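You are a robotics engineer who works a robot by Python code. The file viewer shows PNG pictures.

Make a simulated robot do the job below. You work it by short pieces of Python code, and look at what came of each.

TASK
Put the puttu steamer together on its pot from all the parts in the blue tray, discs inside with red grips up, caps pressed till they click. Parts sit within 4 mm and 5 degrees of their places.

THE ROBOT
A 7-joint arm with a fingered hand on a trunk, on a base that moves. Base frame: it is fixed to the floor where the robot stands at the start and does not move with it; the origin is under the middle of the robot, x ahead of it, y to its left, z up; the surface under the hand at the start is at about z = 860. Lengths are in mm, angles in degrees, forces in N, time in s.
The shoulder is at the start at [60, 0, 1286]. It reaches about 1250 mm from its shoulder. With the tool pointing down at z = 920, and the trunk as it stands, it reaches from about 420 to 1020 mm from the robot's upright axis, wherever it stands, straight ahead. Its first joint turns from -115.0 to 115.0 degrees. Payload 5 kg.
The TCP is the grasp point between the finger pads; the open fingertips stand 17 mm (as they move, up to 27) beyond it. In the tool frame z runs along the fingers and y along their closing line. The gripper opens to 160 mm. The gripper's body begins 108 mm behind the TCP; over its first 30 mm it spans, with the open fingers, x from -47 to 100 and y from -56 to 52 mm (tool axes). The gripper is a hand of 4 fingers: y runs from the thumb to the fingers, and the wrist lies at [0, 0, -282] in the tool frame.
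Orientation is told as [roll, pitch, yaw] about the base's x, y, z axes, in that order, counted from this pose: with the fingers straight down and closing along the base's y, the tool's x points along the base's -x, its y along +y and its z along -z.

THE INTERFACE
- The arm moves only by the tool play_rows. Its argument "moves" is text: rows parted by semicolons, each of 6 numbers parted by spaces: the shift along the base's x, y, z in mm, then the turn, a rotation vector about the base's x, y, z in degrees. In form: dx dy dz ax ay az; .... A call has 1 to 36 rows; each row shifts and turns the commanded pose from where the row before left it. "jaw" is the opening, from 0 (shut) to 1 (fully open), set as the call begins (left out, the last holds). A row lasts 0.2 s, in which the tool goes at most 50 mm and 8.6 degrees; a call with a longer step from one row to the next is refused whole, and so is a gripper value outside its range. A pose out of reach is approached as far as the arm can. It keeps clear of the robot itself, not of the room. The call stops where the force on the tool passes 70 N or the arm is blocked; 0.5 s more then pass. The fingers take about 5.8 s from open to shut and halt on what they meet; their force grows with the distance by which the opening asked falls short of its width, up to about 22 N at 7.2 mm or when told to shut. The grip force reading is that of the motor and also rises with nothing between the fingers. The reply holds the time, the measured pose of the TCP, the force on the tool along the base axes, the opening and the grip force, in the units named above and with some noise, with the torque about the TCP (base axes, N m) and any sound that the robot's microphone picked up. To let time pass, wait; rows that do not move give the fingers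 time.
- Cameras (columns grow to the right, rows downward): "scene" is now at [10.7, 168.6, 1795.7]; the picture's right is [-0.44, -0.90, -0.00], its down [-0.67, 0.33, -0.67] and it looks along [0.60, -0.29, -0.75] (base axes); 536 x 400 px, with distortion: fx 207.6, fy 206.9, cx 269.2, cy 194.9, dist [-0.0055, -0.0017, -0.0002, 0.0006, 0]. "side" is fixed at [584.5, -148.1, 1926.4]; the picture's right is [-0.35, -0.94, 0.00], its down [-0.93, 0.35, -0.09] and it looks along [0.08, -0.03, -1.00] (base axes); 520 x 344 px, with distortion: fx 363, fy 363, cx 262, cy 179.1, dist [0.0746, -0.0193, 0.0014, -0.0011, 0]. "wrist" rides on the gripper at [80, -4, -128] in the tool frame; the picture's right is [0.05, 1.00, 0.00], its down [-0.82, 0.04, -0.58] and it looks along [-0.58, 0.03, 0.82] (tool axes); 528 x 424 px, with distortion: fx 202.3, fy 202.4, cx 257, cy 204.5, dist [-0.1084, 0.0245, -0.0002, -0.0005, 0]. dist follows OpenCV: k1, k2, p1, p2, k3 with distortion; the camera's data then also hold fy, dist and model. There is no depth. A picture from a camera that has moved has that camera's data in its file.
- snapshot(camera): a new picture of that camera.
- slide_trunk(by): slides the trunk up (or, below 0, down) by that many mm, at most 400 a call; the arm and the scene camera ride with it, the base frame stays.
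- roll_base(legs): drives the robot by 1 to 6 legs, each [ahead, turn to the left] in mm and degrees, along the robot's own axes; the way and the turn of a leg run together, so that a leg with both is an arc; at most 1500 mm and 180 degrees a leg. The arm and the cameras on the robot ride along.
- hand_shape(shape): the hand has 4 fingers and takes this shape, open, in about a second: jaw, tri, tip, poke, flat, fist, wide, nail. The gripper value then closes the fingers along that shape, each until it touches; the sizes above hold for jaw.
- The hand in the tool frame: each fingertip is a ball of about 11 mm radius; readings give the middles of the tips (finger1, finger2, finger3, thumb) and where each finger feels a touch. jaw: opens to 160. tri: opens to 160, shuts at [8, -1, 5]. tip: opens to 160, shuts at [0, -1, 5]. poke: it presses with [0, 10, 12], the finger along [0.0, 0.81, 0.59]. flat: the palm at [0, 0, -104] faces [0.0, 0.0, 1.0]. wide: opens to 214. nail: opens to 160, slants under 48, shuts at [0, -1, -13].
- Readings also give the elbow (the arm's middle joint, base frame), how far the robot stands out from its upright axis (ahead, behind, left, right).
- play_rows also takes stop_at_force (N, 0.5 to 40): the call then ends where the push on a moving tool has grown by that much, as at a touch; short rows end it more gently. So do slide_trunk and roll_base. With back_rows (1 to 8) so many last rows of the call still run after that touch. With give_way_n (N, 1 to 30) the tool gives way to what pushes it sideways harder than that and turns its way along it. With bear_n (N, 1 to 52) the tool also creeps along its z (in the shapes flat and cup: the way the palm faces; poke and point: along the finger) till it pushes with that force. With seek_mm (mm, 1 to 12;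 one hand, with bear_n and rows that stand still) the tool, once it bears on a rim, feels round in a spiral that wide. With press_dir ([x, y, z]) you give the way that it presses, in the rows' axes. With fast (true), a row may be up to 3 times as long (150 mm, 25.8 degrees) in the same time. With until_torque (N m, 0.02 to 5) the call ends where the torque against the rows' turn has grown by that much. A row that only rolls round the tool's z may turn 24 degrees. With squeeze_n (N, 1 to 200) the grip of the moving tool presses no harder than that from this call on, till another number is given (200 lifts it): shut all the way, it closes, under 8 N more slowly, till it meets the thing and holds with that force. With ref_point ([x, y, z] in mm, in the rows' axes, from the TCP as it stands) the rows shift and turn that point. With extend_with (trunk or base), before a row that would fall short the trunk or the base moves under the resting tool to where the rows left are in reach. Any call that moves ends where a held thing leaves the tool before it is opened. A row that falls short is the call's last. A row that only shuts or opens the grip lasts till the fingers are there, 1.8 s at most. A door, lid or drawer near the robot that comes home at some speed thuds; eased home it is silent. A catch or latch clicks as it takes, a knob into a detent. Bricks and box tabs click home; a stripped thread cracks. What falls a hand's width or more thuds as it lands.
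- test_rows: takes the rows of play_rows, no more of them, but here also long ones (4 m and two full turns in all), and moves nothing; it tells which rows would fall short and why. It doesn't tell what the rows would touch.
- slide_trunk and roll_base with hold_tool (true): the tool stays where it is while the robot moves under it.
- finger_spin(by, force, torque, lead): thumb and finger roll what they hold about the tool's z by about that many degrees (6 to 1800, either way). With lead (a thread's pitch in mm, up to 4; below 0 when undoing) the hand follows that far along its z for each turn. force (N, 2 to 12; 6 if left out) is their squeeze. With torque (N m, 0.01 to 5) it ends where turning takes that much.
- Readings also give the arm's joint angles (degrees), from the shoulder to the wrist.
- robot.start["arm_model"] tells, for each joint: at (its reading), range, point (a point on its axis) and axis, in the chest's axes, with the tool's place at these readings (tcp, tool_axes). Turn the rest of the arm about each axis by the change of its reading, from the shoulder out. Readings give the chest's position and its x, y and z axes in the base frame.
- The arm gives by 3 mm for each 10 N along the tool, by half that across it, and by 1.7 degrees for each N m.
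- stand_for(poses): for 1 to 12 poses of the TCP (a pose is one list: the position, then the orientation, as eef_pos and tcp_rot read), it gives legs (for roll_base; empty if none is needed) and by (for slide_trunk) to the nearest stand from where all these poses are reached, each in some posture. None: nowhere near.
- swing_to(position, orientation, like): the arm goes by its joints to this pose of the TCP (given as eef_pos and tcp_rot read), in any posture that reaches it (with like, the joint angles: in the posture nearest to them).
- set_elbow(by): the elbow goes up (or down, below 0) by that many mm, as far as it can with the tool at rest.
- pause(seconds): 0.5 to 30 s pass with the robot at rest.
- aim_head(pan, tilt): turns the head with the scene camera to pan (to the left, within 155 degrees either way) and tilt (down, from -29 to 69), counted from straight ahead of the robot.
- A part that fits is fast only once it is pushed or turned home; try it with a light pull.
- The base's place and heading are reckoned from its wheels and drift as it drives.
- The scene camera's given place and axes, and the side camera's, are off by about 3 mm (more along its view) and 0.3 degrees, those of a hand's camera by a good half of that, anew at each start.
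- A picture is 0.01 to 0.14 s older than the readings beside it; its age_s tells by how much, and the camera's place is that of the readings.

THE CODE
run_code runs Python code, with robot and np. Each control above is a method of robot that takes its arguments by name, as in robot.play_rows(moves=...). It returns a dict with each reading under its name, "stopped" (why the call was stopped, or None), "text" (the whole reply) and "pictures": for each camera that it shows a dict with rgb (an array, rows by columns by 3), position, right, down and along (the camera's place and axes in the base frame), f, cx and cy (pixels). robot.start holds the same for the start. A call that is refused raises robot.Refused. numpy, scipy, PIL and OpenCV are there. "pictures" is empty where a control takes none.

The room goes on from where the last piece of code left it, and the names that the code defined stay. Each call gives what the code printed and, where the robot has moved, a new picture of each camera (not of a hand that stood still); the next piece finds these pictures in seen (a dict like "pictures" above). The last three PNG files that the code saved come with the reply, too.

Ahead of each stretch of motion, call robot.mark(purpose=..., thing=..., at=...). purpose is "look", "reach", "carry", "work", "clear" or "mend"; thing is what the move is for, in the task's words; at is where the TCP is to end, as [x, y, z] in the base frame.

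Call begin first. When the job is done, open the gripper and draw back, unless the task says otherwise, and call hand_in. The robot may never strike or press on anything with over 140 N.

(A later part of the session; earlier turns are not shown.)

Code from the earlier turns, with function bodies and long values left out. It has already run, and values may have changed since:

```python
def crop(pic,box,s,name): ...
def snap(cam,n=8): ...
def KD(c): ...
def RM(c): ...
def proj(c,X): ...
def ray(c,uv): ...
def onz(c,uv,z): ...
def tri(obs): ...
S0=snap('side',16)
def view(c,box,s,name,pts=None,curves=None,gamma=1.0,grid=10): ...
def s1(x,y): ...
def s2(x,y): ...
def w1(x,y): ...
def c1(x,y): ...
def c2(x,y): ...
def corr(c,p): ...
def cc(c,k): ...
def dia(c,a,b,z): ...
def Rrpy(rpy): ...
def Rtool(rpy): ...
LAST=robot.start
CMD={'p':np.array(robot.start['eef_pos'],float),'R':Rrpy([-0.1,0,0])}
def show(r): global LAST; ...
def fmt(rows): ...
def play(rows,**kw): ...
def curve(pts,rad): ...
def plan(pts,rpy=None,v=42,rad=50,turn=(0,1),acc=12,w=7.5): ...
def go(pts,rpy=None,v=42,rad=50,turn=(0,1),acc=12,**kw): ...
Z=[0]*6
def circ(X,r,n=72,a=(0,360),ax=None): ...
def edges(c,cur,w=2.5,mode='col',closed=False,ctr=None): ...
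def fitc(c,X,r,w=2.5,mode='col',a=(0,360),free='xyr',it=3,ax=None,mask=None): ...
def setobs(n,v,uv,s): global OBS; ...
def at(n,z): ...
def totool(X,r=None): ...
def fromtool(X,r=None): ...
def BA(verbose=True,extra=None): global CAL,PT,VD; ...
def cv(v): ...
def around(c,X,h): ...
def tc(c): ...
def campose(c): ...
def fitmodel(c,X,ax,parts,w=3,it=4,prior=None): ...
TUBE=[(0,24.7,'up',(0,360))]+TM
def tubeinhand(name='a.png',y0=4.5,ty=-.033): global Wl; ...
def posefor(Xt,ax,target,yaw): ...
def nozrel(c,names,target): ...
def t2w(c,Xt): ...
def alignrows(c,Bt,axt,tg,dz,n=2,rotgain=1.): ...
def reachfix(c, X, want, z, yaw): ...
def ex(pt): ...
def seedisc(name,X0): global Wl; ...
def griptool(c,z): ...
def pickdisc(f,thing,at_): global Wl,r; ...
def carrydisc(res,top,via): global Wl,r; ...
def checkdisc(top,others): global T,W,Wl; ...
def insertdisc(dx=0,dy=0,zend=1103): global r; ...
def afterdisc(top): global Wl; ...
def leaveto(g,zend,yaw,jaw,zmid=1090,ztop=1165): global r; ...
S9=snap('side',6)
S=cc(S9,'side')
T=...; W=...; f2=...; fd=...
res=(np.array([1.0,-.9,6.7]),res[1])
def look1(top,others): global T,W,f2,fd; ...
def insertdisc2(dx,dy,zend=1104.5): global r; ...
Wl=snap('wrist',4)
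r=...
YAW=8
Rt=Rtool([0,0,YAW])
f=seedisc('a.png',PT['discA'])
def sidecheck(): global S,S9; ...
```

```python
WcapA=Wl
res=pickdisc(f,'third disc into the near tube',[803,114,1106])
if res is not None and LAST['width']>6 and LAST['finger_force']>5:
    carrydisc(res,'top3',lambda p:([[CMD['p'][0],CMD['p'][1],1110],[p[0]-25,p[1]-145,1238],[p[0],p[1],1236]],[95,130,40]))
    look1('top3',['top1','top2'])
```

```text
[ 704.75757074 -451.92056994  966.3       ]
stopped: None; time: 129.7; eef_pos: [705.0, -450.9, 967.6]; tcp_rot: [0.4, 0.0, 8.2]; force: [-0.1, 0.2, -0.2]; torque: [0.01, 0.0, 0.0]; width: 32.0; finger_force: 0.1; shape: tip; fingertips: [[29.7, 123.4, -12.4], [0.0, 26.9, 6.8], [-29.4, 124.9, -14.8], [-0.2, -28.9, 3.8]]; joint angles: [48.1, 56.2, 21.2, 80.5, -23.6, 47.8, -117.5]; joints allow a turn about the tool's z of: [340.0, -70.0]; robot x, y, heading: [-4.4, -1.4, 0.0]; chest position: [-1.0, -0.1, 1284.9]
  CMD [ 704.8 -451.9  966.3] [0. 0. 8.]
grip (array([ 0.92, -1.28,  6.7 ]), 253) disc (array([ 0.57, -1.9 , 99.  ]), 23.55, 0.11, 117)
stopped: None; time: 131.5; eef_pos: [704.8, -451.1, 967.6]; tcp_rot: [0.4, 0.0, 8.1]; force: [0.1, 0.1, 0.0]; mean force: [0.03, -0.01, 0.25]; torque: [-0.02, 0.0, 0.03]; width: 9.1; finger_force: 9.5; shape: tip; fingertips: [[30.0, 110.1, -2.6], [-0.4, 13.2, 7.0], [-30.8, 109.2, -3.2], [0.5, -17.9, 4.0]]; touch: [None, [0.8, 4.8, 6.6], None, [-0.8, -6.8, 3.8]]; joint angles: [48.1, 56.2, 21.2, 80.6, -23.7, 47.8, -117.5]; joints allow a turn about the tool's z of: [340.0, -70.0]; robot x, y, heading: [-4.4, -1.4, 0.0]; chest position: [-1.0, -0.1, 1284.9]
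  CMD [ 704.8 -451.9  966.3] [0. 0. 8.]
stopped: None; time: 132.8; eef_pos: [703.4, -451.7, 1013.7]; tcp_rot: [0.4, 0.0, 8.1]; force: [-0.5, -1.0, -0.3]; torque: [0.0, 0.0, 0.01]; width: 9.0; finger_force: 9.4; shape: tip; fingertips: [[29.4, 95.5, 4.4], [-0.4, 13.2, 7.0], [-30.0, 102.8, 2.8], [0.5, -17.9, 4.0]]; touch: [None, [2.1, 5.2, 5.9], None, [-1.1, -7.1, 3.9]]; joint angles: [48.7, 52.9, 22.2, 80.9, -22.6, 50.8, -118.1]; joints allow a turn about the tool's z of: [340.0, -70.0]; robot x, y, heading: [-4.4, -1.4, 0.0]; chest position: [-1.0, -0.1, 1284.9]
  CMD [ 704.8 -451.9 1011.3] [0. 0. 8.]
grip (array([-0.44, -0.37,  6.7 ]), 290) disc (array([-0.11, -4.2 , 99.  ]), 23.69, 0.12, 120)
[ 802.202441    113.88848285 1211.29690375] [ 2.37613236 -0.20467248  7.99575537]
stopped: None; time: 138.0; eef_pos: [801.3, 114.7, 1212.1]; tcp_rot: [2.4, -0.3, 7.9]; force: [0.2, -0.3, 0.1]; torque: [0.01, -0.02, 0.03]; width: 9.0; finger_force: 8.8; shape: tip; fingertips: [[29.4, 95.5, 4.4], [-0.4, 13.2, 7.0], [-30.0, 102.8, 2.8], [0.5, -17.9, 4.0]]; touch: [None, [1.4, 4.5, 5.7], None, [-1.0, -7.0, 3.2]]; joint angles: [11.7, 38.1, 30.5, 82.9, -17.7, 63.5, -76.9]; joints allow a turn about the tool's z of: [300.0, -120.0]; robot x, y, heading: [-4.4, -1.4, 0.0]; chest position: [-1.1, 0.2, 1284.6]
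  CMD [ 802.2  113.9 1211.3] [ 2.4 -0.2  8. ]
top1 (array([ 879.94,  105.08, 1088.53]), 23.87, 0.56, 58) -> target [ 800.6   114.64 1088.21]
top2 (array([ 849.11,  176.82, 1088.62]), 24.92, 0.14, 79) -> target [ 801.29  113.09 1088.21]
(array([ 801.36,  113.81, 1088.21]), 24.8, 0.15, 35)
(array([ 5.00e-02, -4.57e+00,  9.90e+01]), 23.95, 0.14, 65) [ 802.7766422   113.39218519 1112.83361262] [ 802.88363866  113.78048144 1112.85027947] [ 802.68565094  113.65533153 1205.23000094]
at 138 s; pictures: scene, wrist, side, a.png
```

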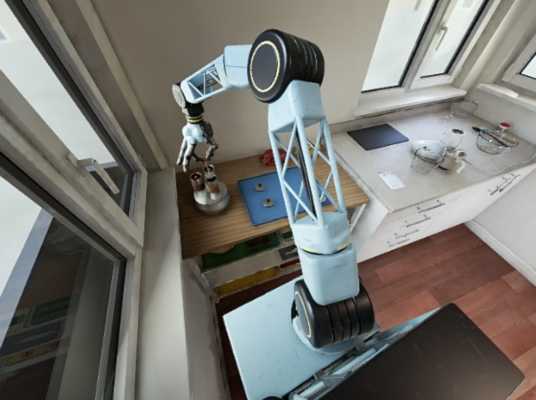

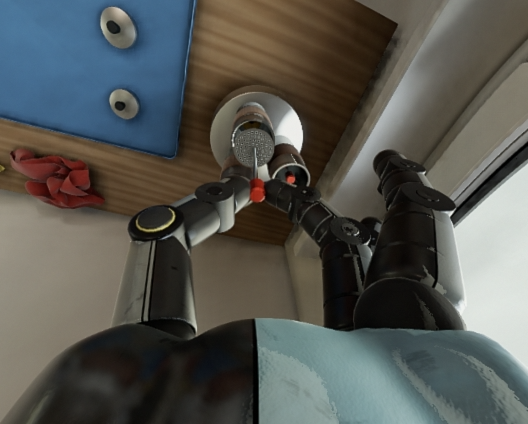

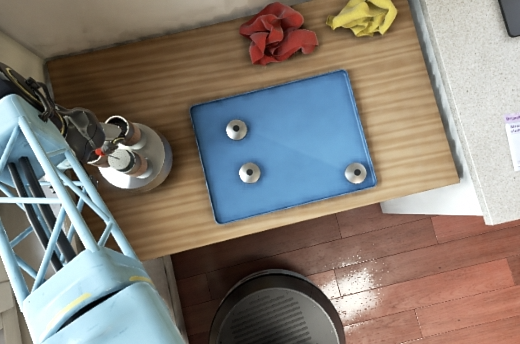

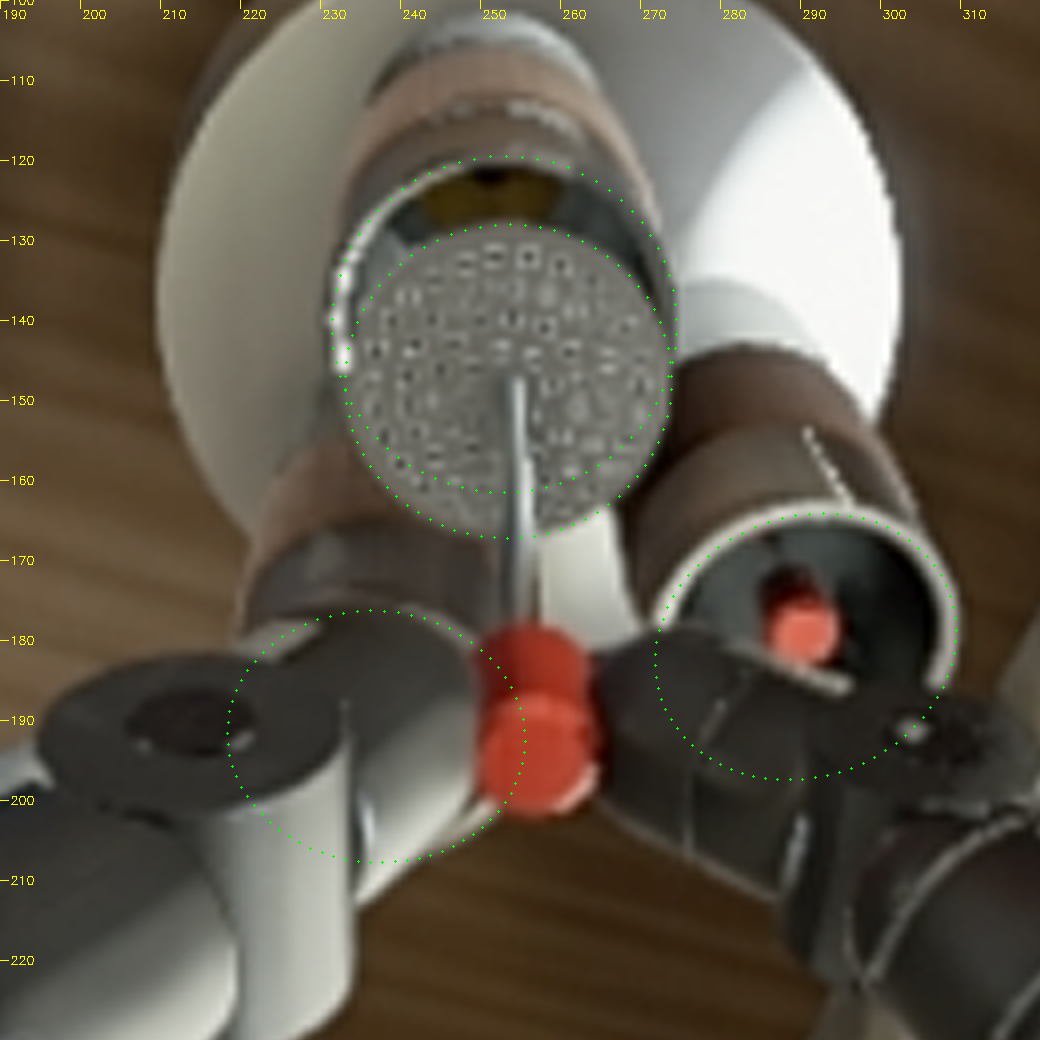

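```python
insertdisc2(-1.2,0,1106)
Wl=snap('wrist',4);print(griptool(Wl,6.7))
if not r['stopped'] and np.linalg.norm(griptool(Wl,6.7)[0]-res[0])<2:
    robot.mark(purpose='clear',thing='third disc',at=[803,114,1140])
    r=play([Z],jaw=0.115);afterdisc('top3')
# cap shape from the earlier pictures
W=cv('W2');view(W,(420,0,528,120),9,'b.png',curves=[circ(at('knobB',z),r_,90) for z,r_ in((864.5,31),(875,31),(898.3,9),(881,9))],gamma=.7)
W=cv('W3');view(W,(390,0,510,110),9,'c.png',curves=[circ(at('knobB',z),r_,90) for z,r_ in((864.5,31),(875,31),(898.3,9),(881,9))],gamma=.7)
```

```text
stopped: None; time: 143.9; eef_pos: [800.0, 114.4, 1107.3]; tcp_rot: [2.6, -0.4, 7.9]; force: [0.5, 0.1, 0.3]; torque: [0.02, -0.03, -0.02]; width: 9.0; finger_force: 9.2; shape: tip; fingertips: [[29.4, 95.5, 4.4], [-0.4, 13.2, 7.0], [-30.0, 102.8, 2.8], [0.5, -17.9, 4.0]]; touch: [None, [1.0, 4.9, 6.0], None, [-1.2, -7.0, 4.1]]; joint angles: [10.5, 43.5, 28.0, 87.5, -20.4, 53.8, -75.1]; joints allow a turn about the tool's z of: [300.0, -120.0]; robot x, y, heading: [-4.4, -1.4, 0.0]; chest position: [-1.0, 0.2, 1284.7]
  CMD [ 801.   113.9 1106. ] [ 2.4 -0.2  8. ]
(array([-0.87, -0.43,  6.7 ]), 326)
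stopped: None; time: 145.5; eef_pos: [800.0, 114.3, 1107.5]; tcp_rot: [2.5, -0.4, 7.9]; force: [-0.7, 0.3, 0.5]; mean force: [0.1, -0.12, -0.21]; torque: [-0.01, -0.03, -0.02]; width: 16.6; finger_force: 0.0; shape: tip; fingertips: [[30.3, 122.1, -12.8], [-0.3, 19.6, 6.3], [-29.5, 120.1, -10.8], [-0.2, -22.1, 4.5]]; joint angles: [10.5, 43.5, 28.0, 87.5, -20.4, 53.8, -75.1]; joints allow a turn about the tool's z of: [300.0, -120.0]; robot x, y, heading: [-4.4, -1.4, 0.0]; chest position: [-1.0, 0.2, 1284.7]
  CMD [ 801.   113.9 1106. ] [ 2.4 -0.2  8. ]
at 145 s; pictures: scene, wrist, side, a.png, b.png, c.png
```

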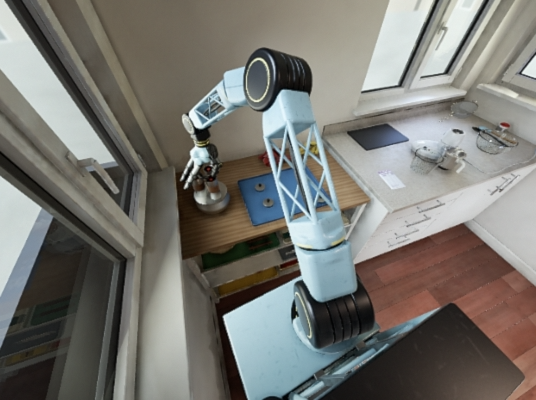

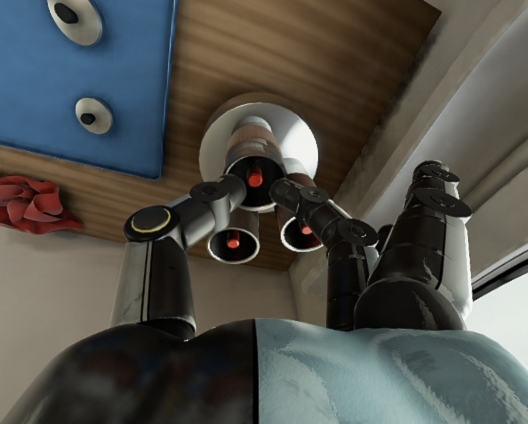

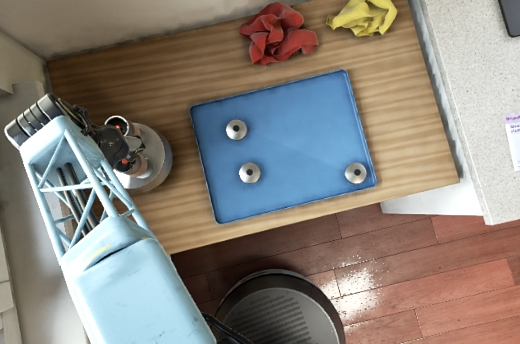

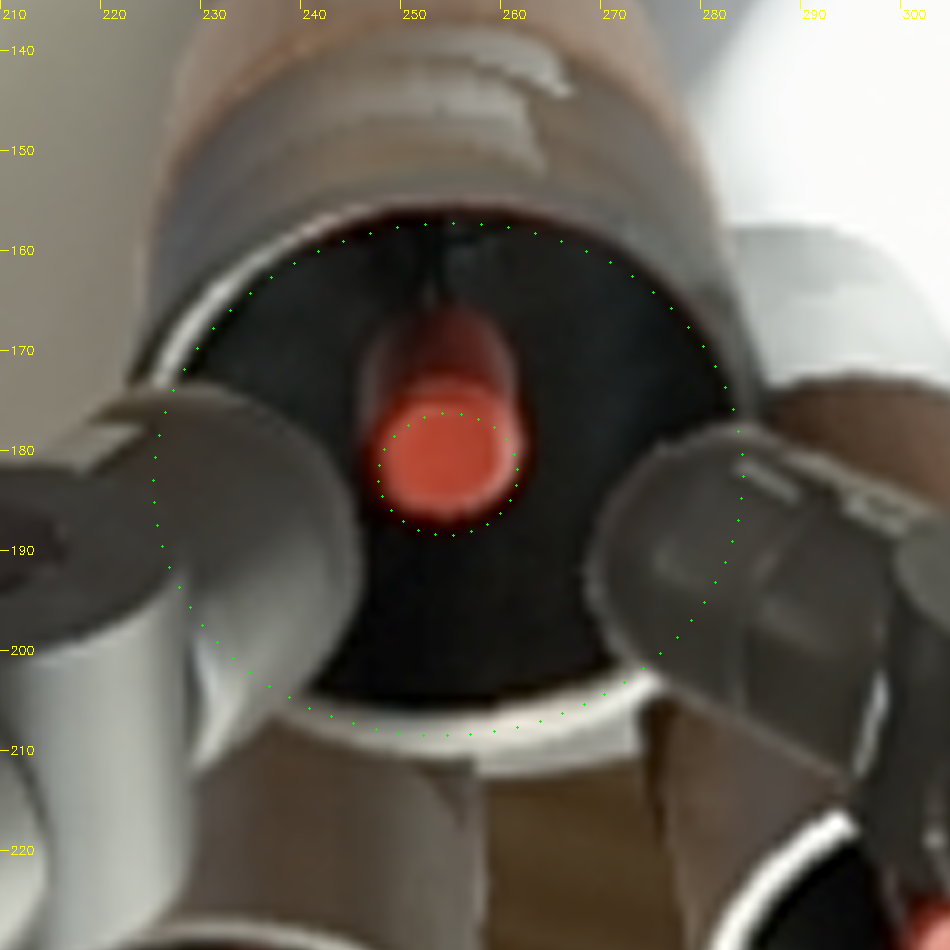

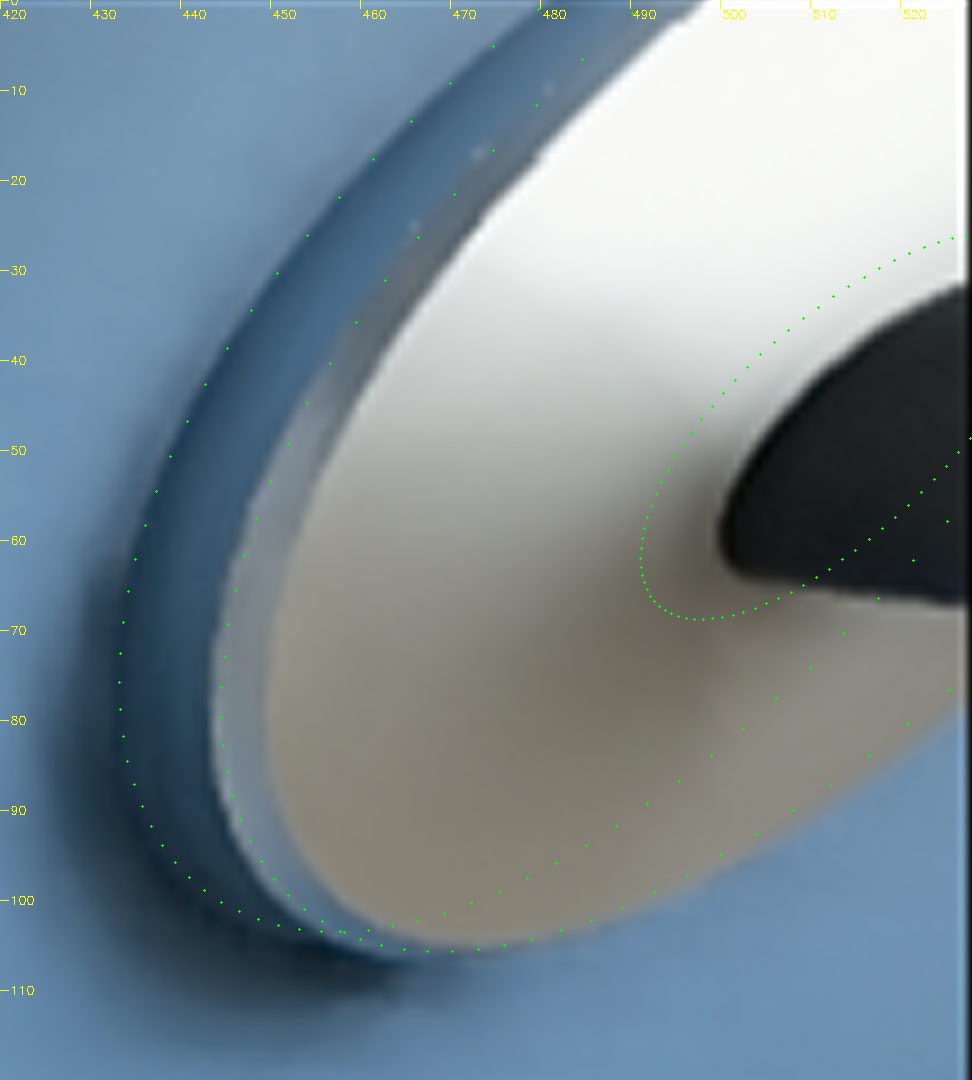

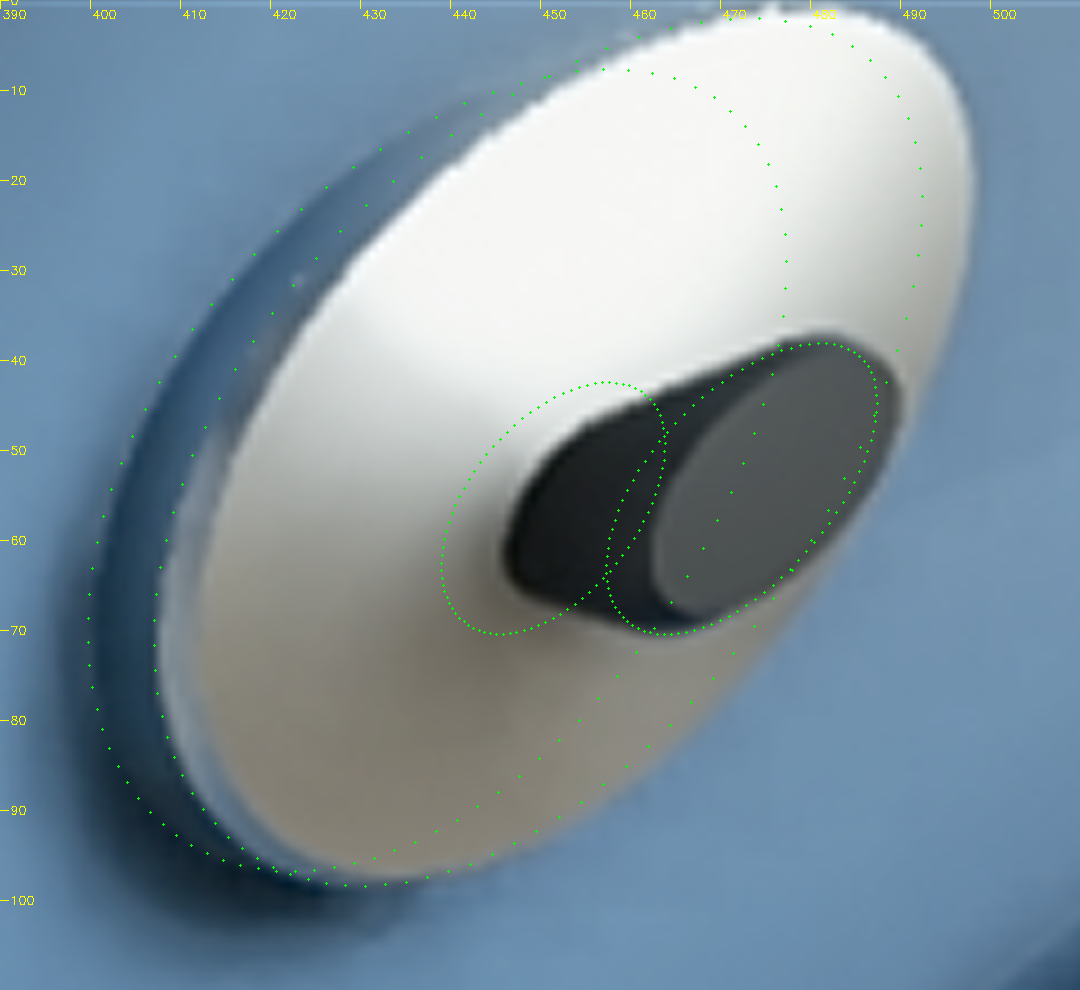

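```python
S=cc(S0,'side')
for z in (950,1050,1150): print(z,onz(S,[(43,85),(62,165),(12,95),(32,175)],z).round(0).tolist())
ROLL=2.5
robot.mark(purpose='reach',thing='knob of the first cap',at=[699,-149,897])
leaveto(PT['knobC']+.7*Rt[:,1],928,[ROLL,0,YAW],.23,zmid=1110,ztop=1170)
def seecap(X0):
    global Wl,W
    Wl=snap('wrist',6);W=cc(Wl,'wrist')
    f=fitc(W,np.r_[X0[:2],877.5],30.7,mode=[-1,0,.6],w=4);print('cap',f,np.round(X0,1),campose(Wl))
    k=fitc(W,np.r_[f[0][:2],898],8.8,mode='up',w=2,a=(YAW-95,YAW+95));print('knob',k)
    view(W,(205,130,310,225),9,'a.png',curves=[circ(f[0],f[1]),circ(np.r_[f[0][:2],864.5],31),circ(np.r_[f[0][:2],898],9,30),circ(np.r_[f[0][:2],882],7,30)],gamma=.7)
    return f
f=seecap(PT['knobC'])
sidecheck()
```

```text
950 [[1106.0, 289.0, 950.0], [883.0, 310.0, 950.0], [1107.0, 372.0, 950.0], [884.0, 390.0, 950.0]]
1050 [[1053.0, 244.0, 1050.0], [852.0, 263.0, 1050.0], [1053.0, 319.0, 1050.0], [853.0, 334.0, 1050.0]]
1150 [[999.0, 199.0, 1150.0], [821.0, 216.0, 1150.0], [1000.0, 265.0, 1150.0], [822.0, 279.0, 1150.0]]
stopped: None; time: 149.0; eef_pos: [699.6, -148.4, 929.1]; tcp_rot: [2.7, -0.1, 8.0]; force: [0.7, -0.1, 0.3]; torque: [-0.01, 0.03, -0.02]; width: 35.2; finger_force: 0.1; shape: tip; fingertips: [[30.0, 118.9, -10.1], [0.0, 28.9, 6.6], [-29.4, 124.6, -14.3], [-0.1, -30.8, 5.0]]; joint angles: [29.8, 49.7, 20.8, 103.2, -25.0, 32.5, -92.2]; joints allow a turn about the tool's z of: [330.0, -110.0]; robot x, y, heading: [-4.4, -1.4, 0.0]; chest position: [-1.2, 0.1, 1284.7]
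  CMD [ 698.7 -148.8  928. ] [2.5 0.  8. ]
cap (array([ 699.49, -148.23,  877.5 ]), 29.92, 0.11, 116) [ 698.8 -149.5  898.4] (array([ 699.6, -147.4,  928.2]), array([ 2.75, -0.18,  7.87]))
knob (array([ 698.92, -148.47,  898.  ]), 8.84, 0.1, 63)
(array([ 881.93,  104.28, 1088.53]), 24.52, 0.24, 120) [ 882.   104.3 1088.5]
(array([ 850.43,  177.45, 1088.62]), 24.36, 0.21, 120) [ 850.5  177.6 1088.6]
(array([ 803.08,  113.89, 1088.21]), 24.68, 0.24, 120) [ 802.7  113.9 1088.2]
at 149 s; pictures: scene, wrist, side, a.png, b.png
```

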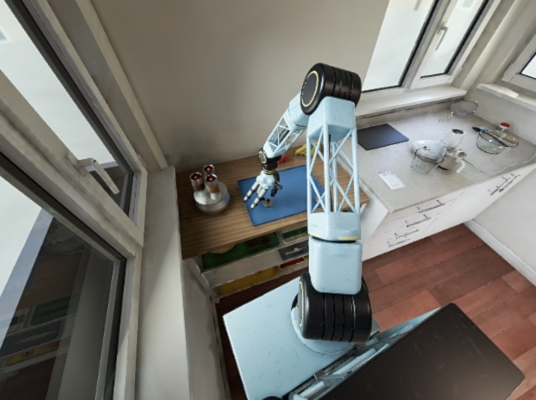

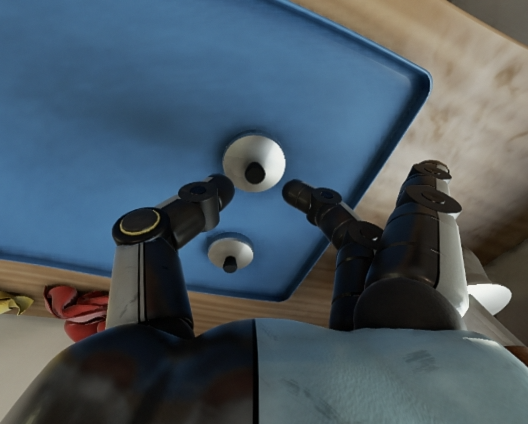

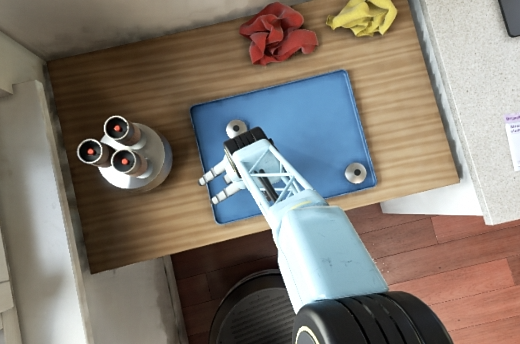

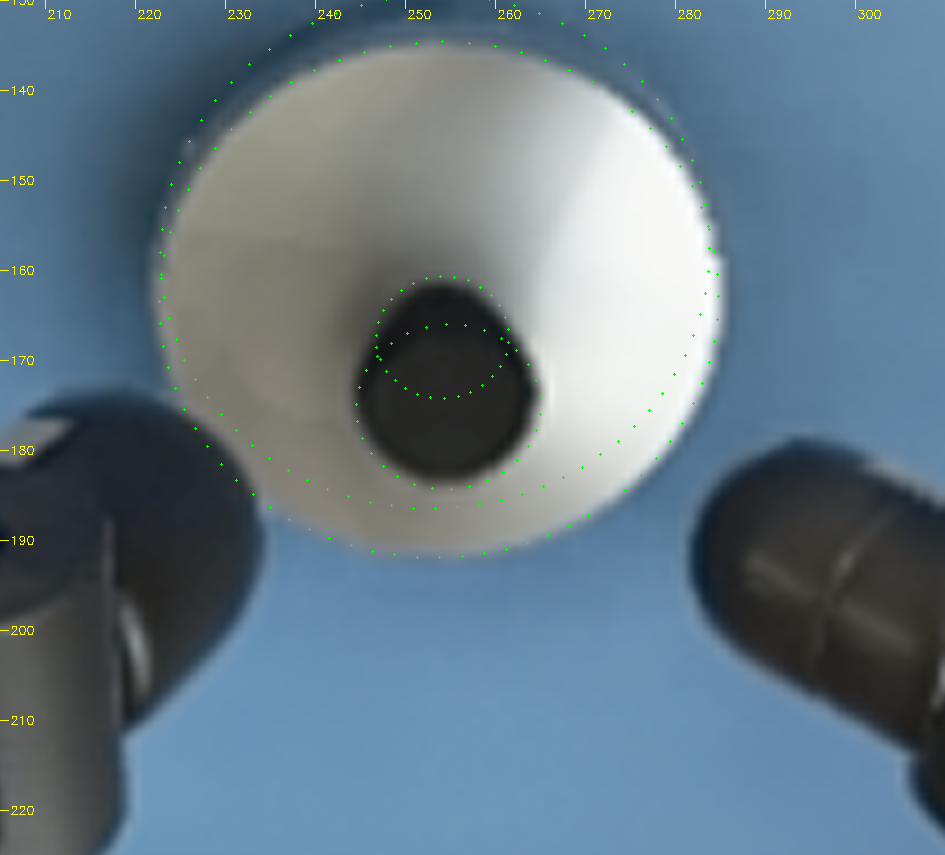

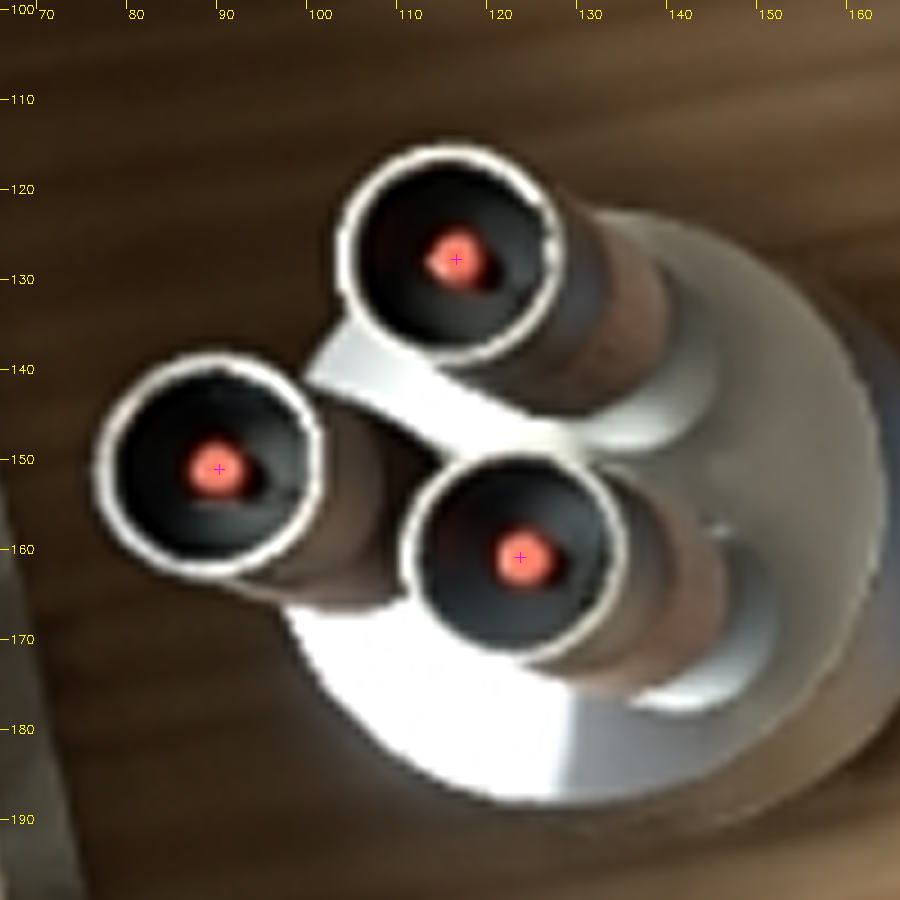

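```python
CAP=[(0,29.8,[-1,0,.6],(-62,62)),(0,29.8,[-1,0,.6],(150,200)),(-19.5,8.8,'up',(130,230)),(-4,6.7,'up',(-50,50))]
def capinhand(name='a.png',X0=(0,-.5,19.5),ax0=(0,-.044,1),parts=None,w=4):
    global Wl
    Wl=snap('wrist',8);T=tc(Wl); parts=parts or CAP
    X,ax=fitmodel(T,X0,ax0,parts,w=w)
    view(T,(205,130,310,230),9,name,curves=[circ(X+ax*dz,rr,30,a,ax) for dz,rr,m,a in parts],gamma=.7)
    return X,ax
g=reachfix(Wl,f[0],[0,-.5],897.5,YAW);print(g)
r=go([g+[0,0,20],g],v=12,acc=5,rad=8)
X0,ax0=capinhand('b.png'); print('true tilt',np.degrees(np.array([0,0,-1.])@Rtool(LAST['tcp_rot']))[:2])
if abs(X0[0])<2.5 and abs(X0[1]+1)<2.5:
    r=play([Z],jaw=0,squeeze_n=200)
    robot.mark(purpose='carry',thing='first cap onto the near tube',at=[803,114,1110])
    r=go([CMD['p']+[0,0,45]],v=20,acc=6)
    X,ax=capinhand()
```

```text
[ 698.54218678 -149.10354267  897.5       ]
stopped: None; time: 150.3; eef_pos: [699.2, -147.8, 897.3]; tcp_rot: [2.8, -0.1, 7.9]; force: [0.5, 0.0, -1.1]; torque: [-0.02, 0.02, 0.01]; width: 35.2; finger_force: 0.0; shape: tip; fingertips: [[30.0, 118.9, -10.1], [0.0, 28.9, 6.6], [-29.4, 124.6, -14.3], [-0.1, -30.8, 5.0]]; joint angles: [29.0, 52.5, 19.5, 102.6, -26.0, 30.3, -91.6]; joints allow a turn about the tool's z of: [330.0, -110.0]; robot x, y, heading: [-4.4, -1.4, 0.0]; chest position: [-0.9, 0.0, 1284.7]
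  CMD [ 698.5 -149.1  897.5] [2.5 0.  8. ]
fit [ 0.51 -1.15 19.65] tilt [ 0.9  -2.75] res 0.19 [41, 16, 33, 33]
true tilt [ 0.09999995 -2.79888138]
stopped: None; time: 152.5; eef_pos: [698.8, -148.2, 899.2]; tcp_rot: [2.6, -0.1, 7.9]; force: [-0.2, 0.6, 2.2]; mean force: [-0.21, 0.53, 2.64]; torque: [-0.07, -0.02, -0.01]; width: 16.0; finger_force: 21.8; shape: tip; fingertips: [[30.2, 110.0, -2.9], [0.2, 13.5, 6.0], [-29.8, 110.9, -4.5], [0.2, -20.6, 3.1]]; touch: [None, [0.9, 7.5, 8.3], None, [0.3, -16.0, 7.8]]; joint angles: [28.8, 52.3, 19.4, 102.7, -26.1, 30.3, -91.5]; joints allow a turn about the tool's z of: [330.0, -110.0]; robot x, y, heading: [-4.4, -1.4, 0.0]; chest position: [-1.2, 0.2, 1284.7]
  CMD [ 698.5 -149.1  897.5] [2.5 0.  8. ]
stopped: None; time: 154.0; eef_pos: [696.5, -148.4, 942.1]; tcp_rot: [2.7, -0.1, 7.9]; force: [-0.9, -0.1, 0.7]; torque: [0.01, -0.04, 0.0]; width: 15.7; finger_force: 22.1; shape: tip; fingertips: [[30.1, 102.7, 1.5], [0.6, 14.2, 5.5], [-30.2, 96.3, 3.8], [0.2, -20.6, 3.1]]; touch: [None, [0.2, 7.6, 7.2], None, [0.1, -11.7, 2.7]]; joint angles: [30.4, 48.4, 21.5, 103.7, -24.7, 33.4, -92.4]; joints allow a turn about the tool's z of: [330.0, -110.0]; robot x, y, heading: [-4.4, -1.4, 0.0]; chest position: [-1.1, 0.1, 1284.6]
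  CMD [ 698.5 -149.1  942.5] [2.5 0.  8. ]
fit [ 0.72 -3.55 19.54] tilt [ 0.76 -4.61] res 0.2 [33, 16, 33, 32]
at 154 s; pictures: scene, wrist, side, b.png, a.png
```

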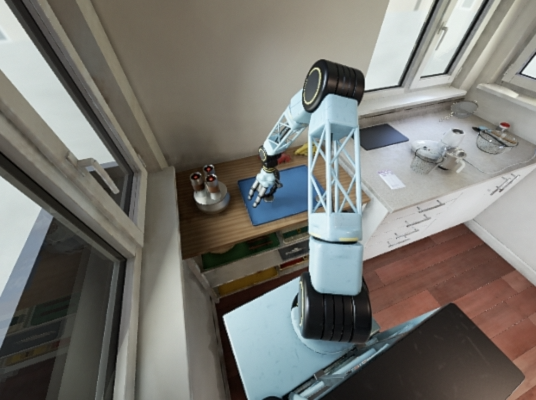

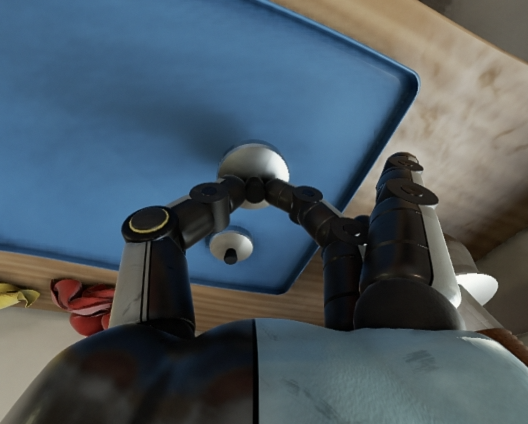

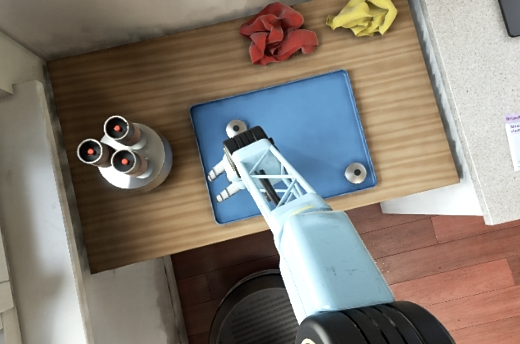

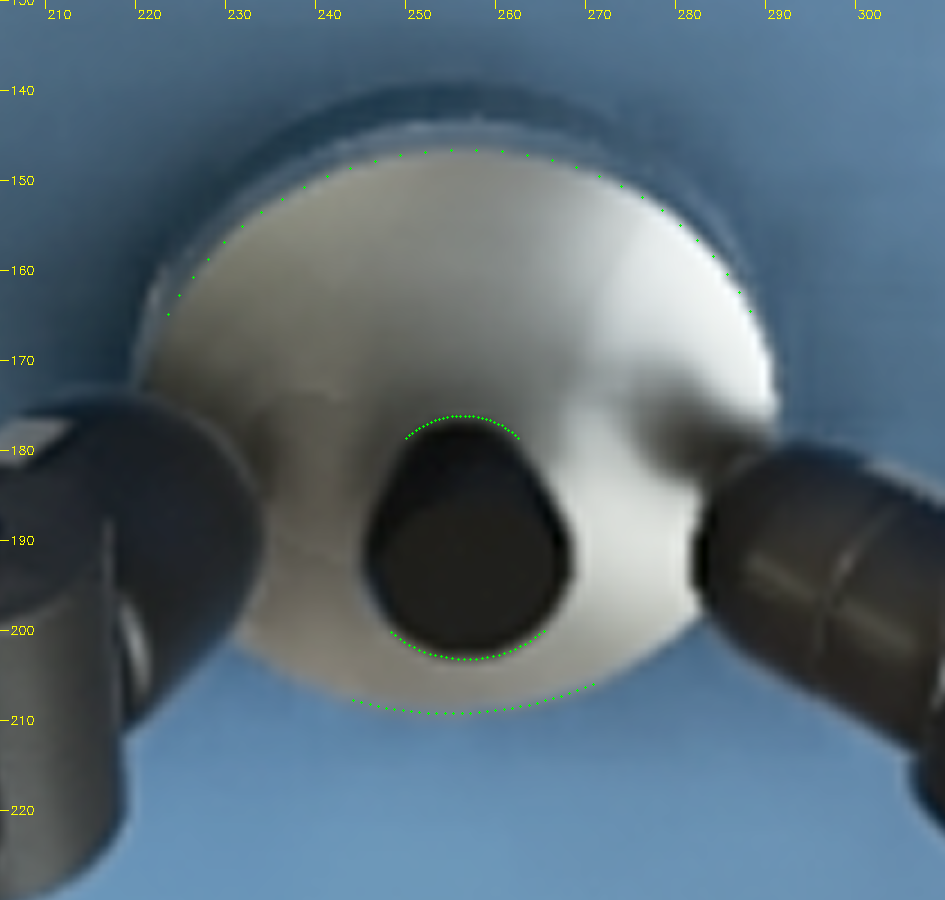

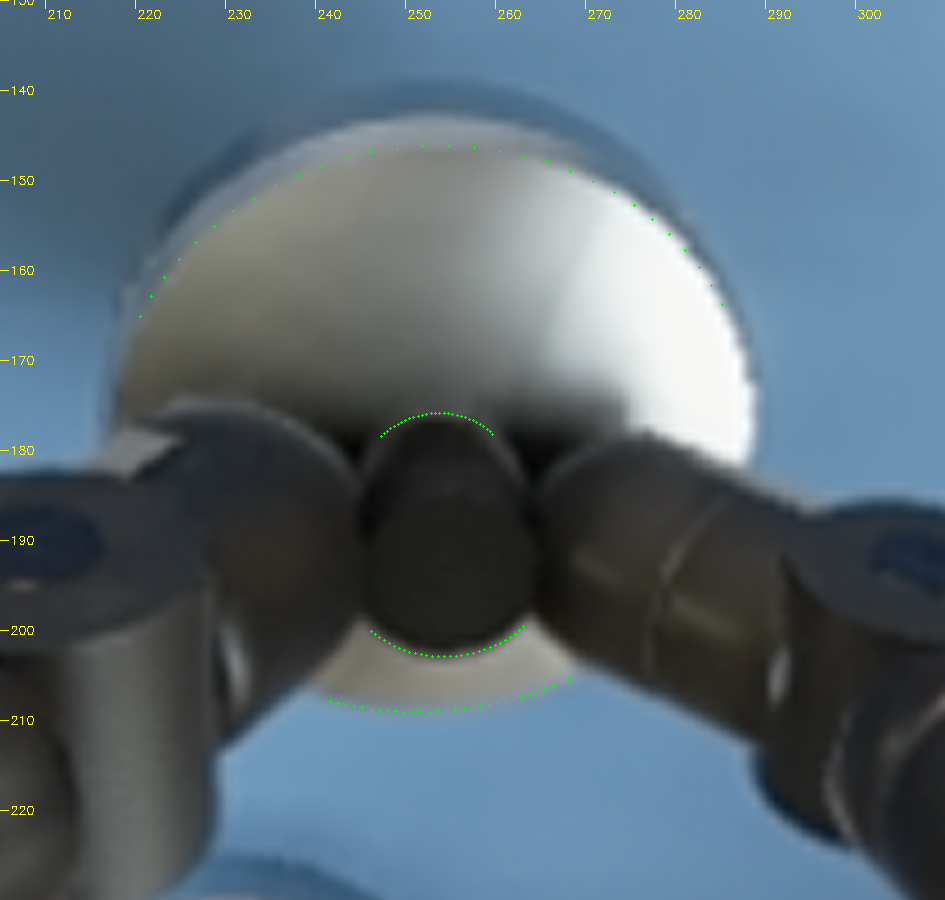

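```python
def debias(ax):
    a=np.array(ax)-[np.radians(.8),0,0]; return a/np.linalg.norm(a)
def carrycap(X,ax,top,via):
    global r,Wl,W
    p,o=posefor(X+ax*14,ax,PT[top]+[0,0,10],YAW);print(p,o)
    pts,rad=via(p)
    r=go(pts+[p],o,v=36,rad=rad,acc=8,turn=(.05,.85))
def lookcap(top,others,X,ax):
    global W
    X2,ax2=capinhand('b.png',X,ax,parts=[(0,29.8,'col',(-62,62)),(0,29.8,'col',(150,200))]+CAP[2:],w=1.5)
    W=cc(Wl,'wrist');a0=YAW+180
    for n in others:
        f3=fitc(W,PT[n],24.8,mode='up',w=3);print(n,f3,'-> target',(PT[top]+f3[0]-PT[n]).round(2))
    for dz,rr,mode,a in TUBE[1:3]:
        print('sleeve',fitc(W,PT[top]-[0,0,dz],rr,mode=mode,a=(a0-55,a0+55),free='xy',w=3))
    print('cap foot',t2w(Wl,X+ax*14).round(2),'axis',np.degrees(t2w(Wl,X+ax)-t2w(Wl,X))[:2].round(2))
    view(W,(170,90,350,270),6,'a.png',curves=[circ(PT['top%d'%i],24.8) for i in(1,2,3)]+[circ(PT[top]-[0,0,dz],rr,30,(a0-60,a0+60)) for dz,rr,m,a in TUBE[1:]],gamma=.7)
ax=debias(ax)
carrycap(X,ax,'top3',lambda p:([[CMD['p'][0],CMD['p'][1],1165],[p[0],p[1],1160]],[110,45]))
lookcap('top3',['top1','top2'],X,ax)
```

```text
[ 803.12376942  115.9093358  1131.96758989] [4.61100535 0.04150251 8.00167091]
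stopped: None; time: 158.0; eef_pos: [802.6, 116.4, 1132.4]; tcp_rot: [4.9, 0.0, 8.1]; force: [1.4, -0.8, -0.1]; torque: [0.0, 0.02, -0.02]; width: 14.9; finger_force: 22.5; shape: tip; fingertips: [[30.1, 102.7, 1.5], [0.1, 14.0, 6.1], [-30.5, 94.3, 4.9], [0.2, -20.6, 3.1]]; touch: [None, [0.4, 7.5, 7.9], None, [0.3, -13.9, 6.4]]; joint angles: [12.2, 42.7, 29.6, 85.9, -17.6, 56.3, -77.7]; joints allow a turn about the tool's z of: [300.0, -120.0]; robot x, y, heading: [-4.4, -1.4, 0.0]; chest position: [-1.0, 0.2, 1284.7]
  CMD [ 803.1  115.9 1132. ] [4.6 0.  8. ]
fit [-0.08 -2.34 21.37] tilt [ 0.19 -0.94] res 0.19 [39, 16, 33, 22]
top1 (array([ 879.47,  104.48, 1088.53]), 24.61, 0.16, 90) -> target [ 800.13  114.04 1088.21]
top2 (array([ 848.15,  177.55, 1088.62]), 25.44, 0.3, 68) -> target [ 800.33  113.82 1088.21]
sleeve (array([ 801.02,  113.16, 1054.76]), 27.5, 0.1, 34)
sleeve (array([ 800.67,  113.19, 1008.98]), 28.5, 0.11, 36)
cap foot [ 801.87  113.77 1099.12] axis [-0.08  0.36]
at 158 s; pictures: scene, wrist, side, b.png, a.png
```

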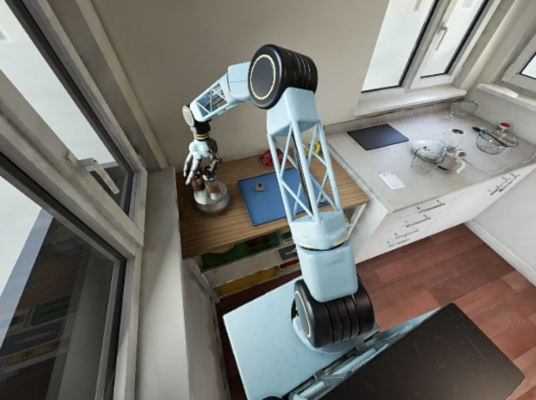

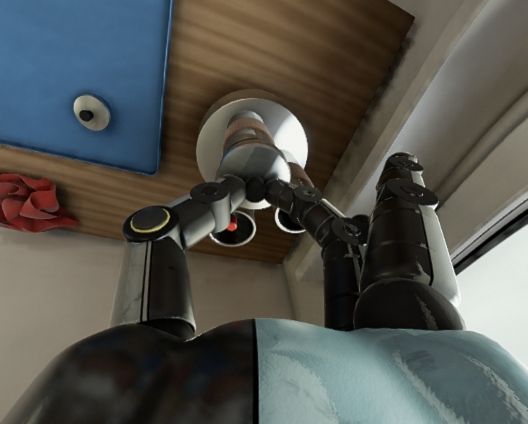

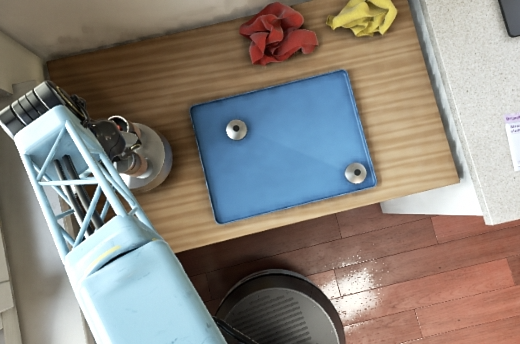

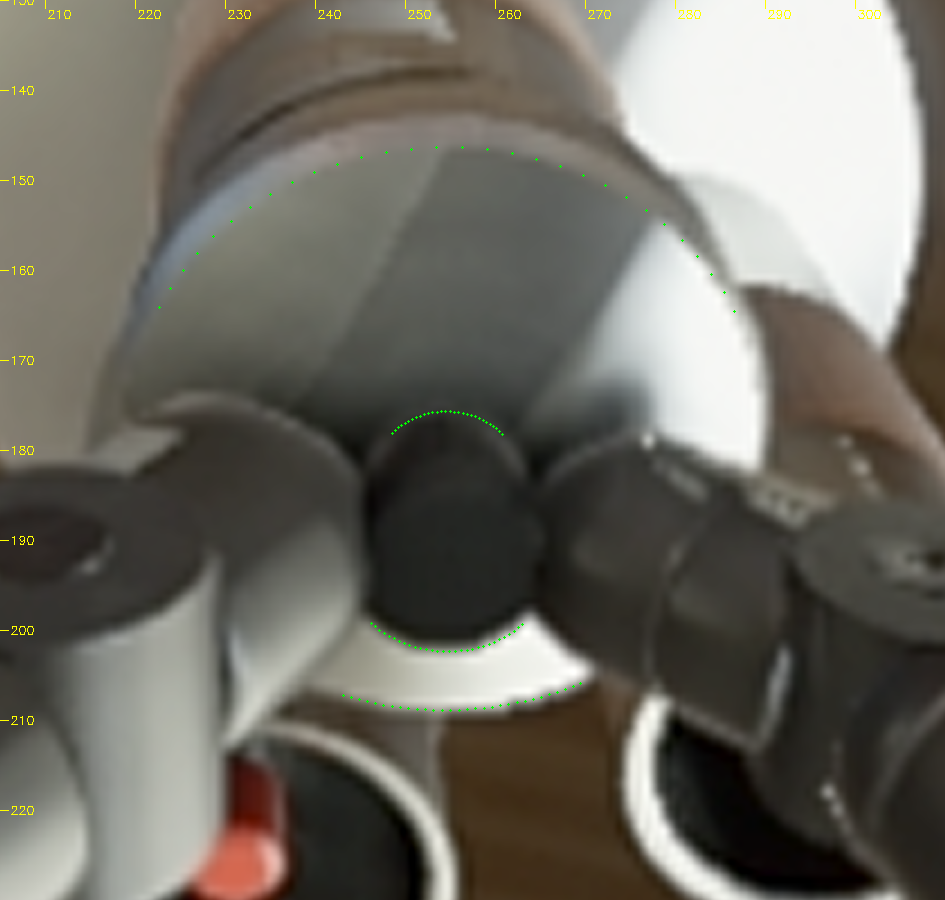

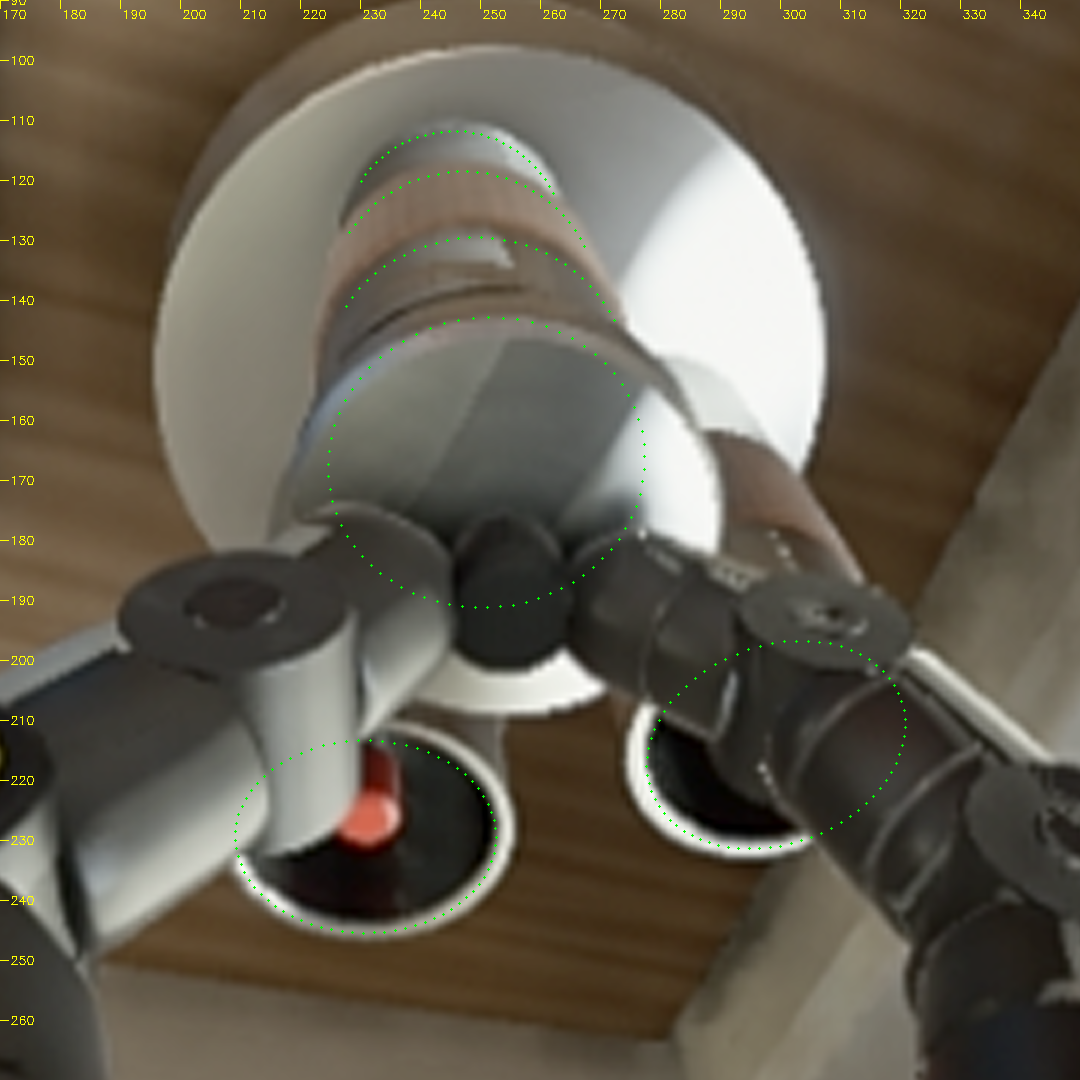

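```python
X=np.array([.6,-2.7,19.8]);ax=np.array([0,np.radians(-2.7),1]);ax/=np.linalg.norm(ax)
r=play(alignrows(Wl,X+ax*14,ax,np.array([800.8,113.5,1088.5]),-6.5,2)+[[0,0,-1.5,0,0,0]]*14,stop_at_force=6)
print(r['text'][-300:])
```

```text
align [-1.22 -0.27 -6.5 ] [-2.25 -0.39 -0.  ]
stopped: stopped in row 13: the force on the tool changed by as much as was asked; the commanded pose now lies on the row's line, as far along as the tool got; time: 161.1; eef_pos: [801.0, 115.5, 1114.8]; tcp_rot: [2.5, -0.1, 8.2]; force: [0.1, -0.3, 1.4]; torque: [-0.15, -0.02, 0.0]; width: 14.9; finger_force: 21.8; shape: tip; fingertips: [[30.1, 102.7, 1.5], [0.1, 14.0, 6.1], [-30.5, 94.3, 4.9], [0.2, -20.6, 3.1]]; touch: [None, [0.5, 7.4, 5.7], None, [0.2, -14.7, 8.3]]; joint angles: [10.2, 43.3, 27.7, 86.7, -19.8, 55.0, -75.7]; joints allow a turn about the tool's z of: [300.0, -120.0]; robot x, y, heading: [-4.4, -1.4, 0.0]; chest position: [-1.1, 0.1, 1284.6]; heard: snap; stopped in row 13: the force on the tool changed by as much as was asked; the commanded pose now lies on the row's line, as far along as the tool got
  CMD [ 801.   115.5 1114.8] [ 2.3 -0.   8. ]
, 350.0]
chest position: [-1.1, 0.1, 1284.6]
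chest axes: [[1.0, 0.0, 0.0], [0.0, 1.0, 0.0], [0.0, 0.0, 1.0]]
head pan, tilt: [-26.0, 48.2]
heard: snap
stopped in row 13: the force on the tool changed by as much as was asked; the commanded pose now lies on the row's line, as far along as the tool got
at 161 s; pictures: scene, wrist, side
```

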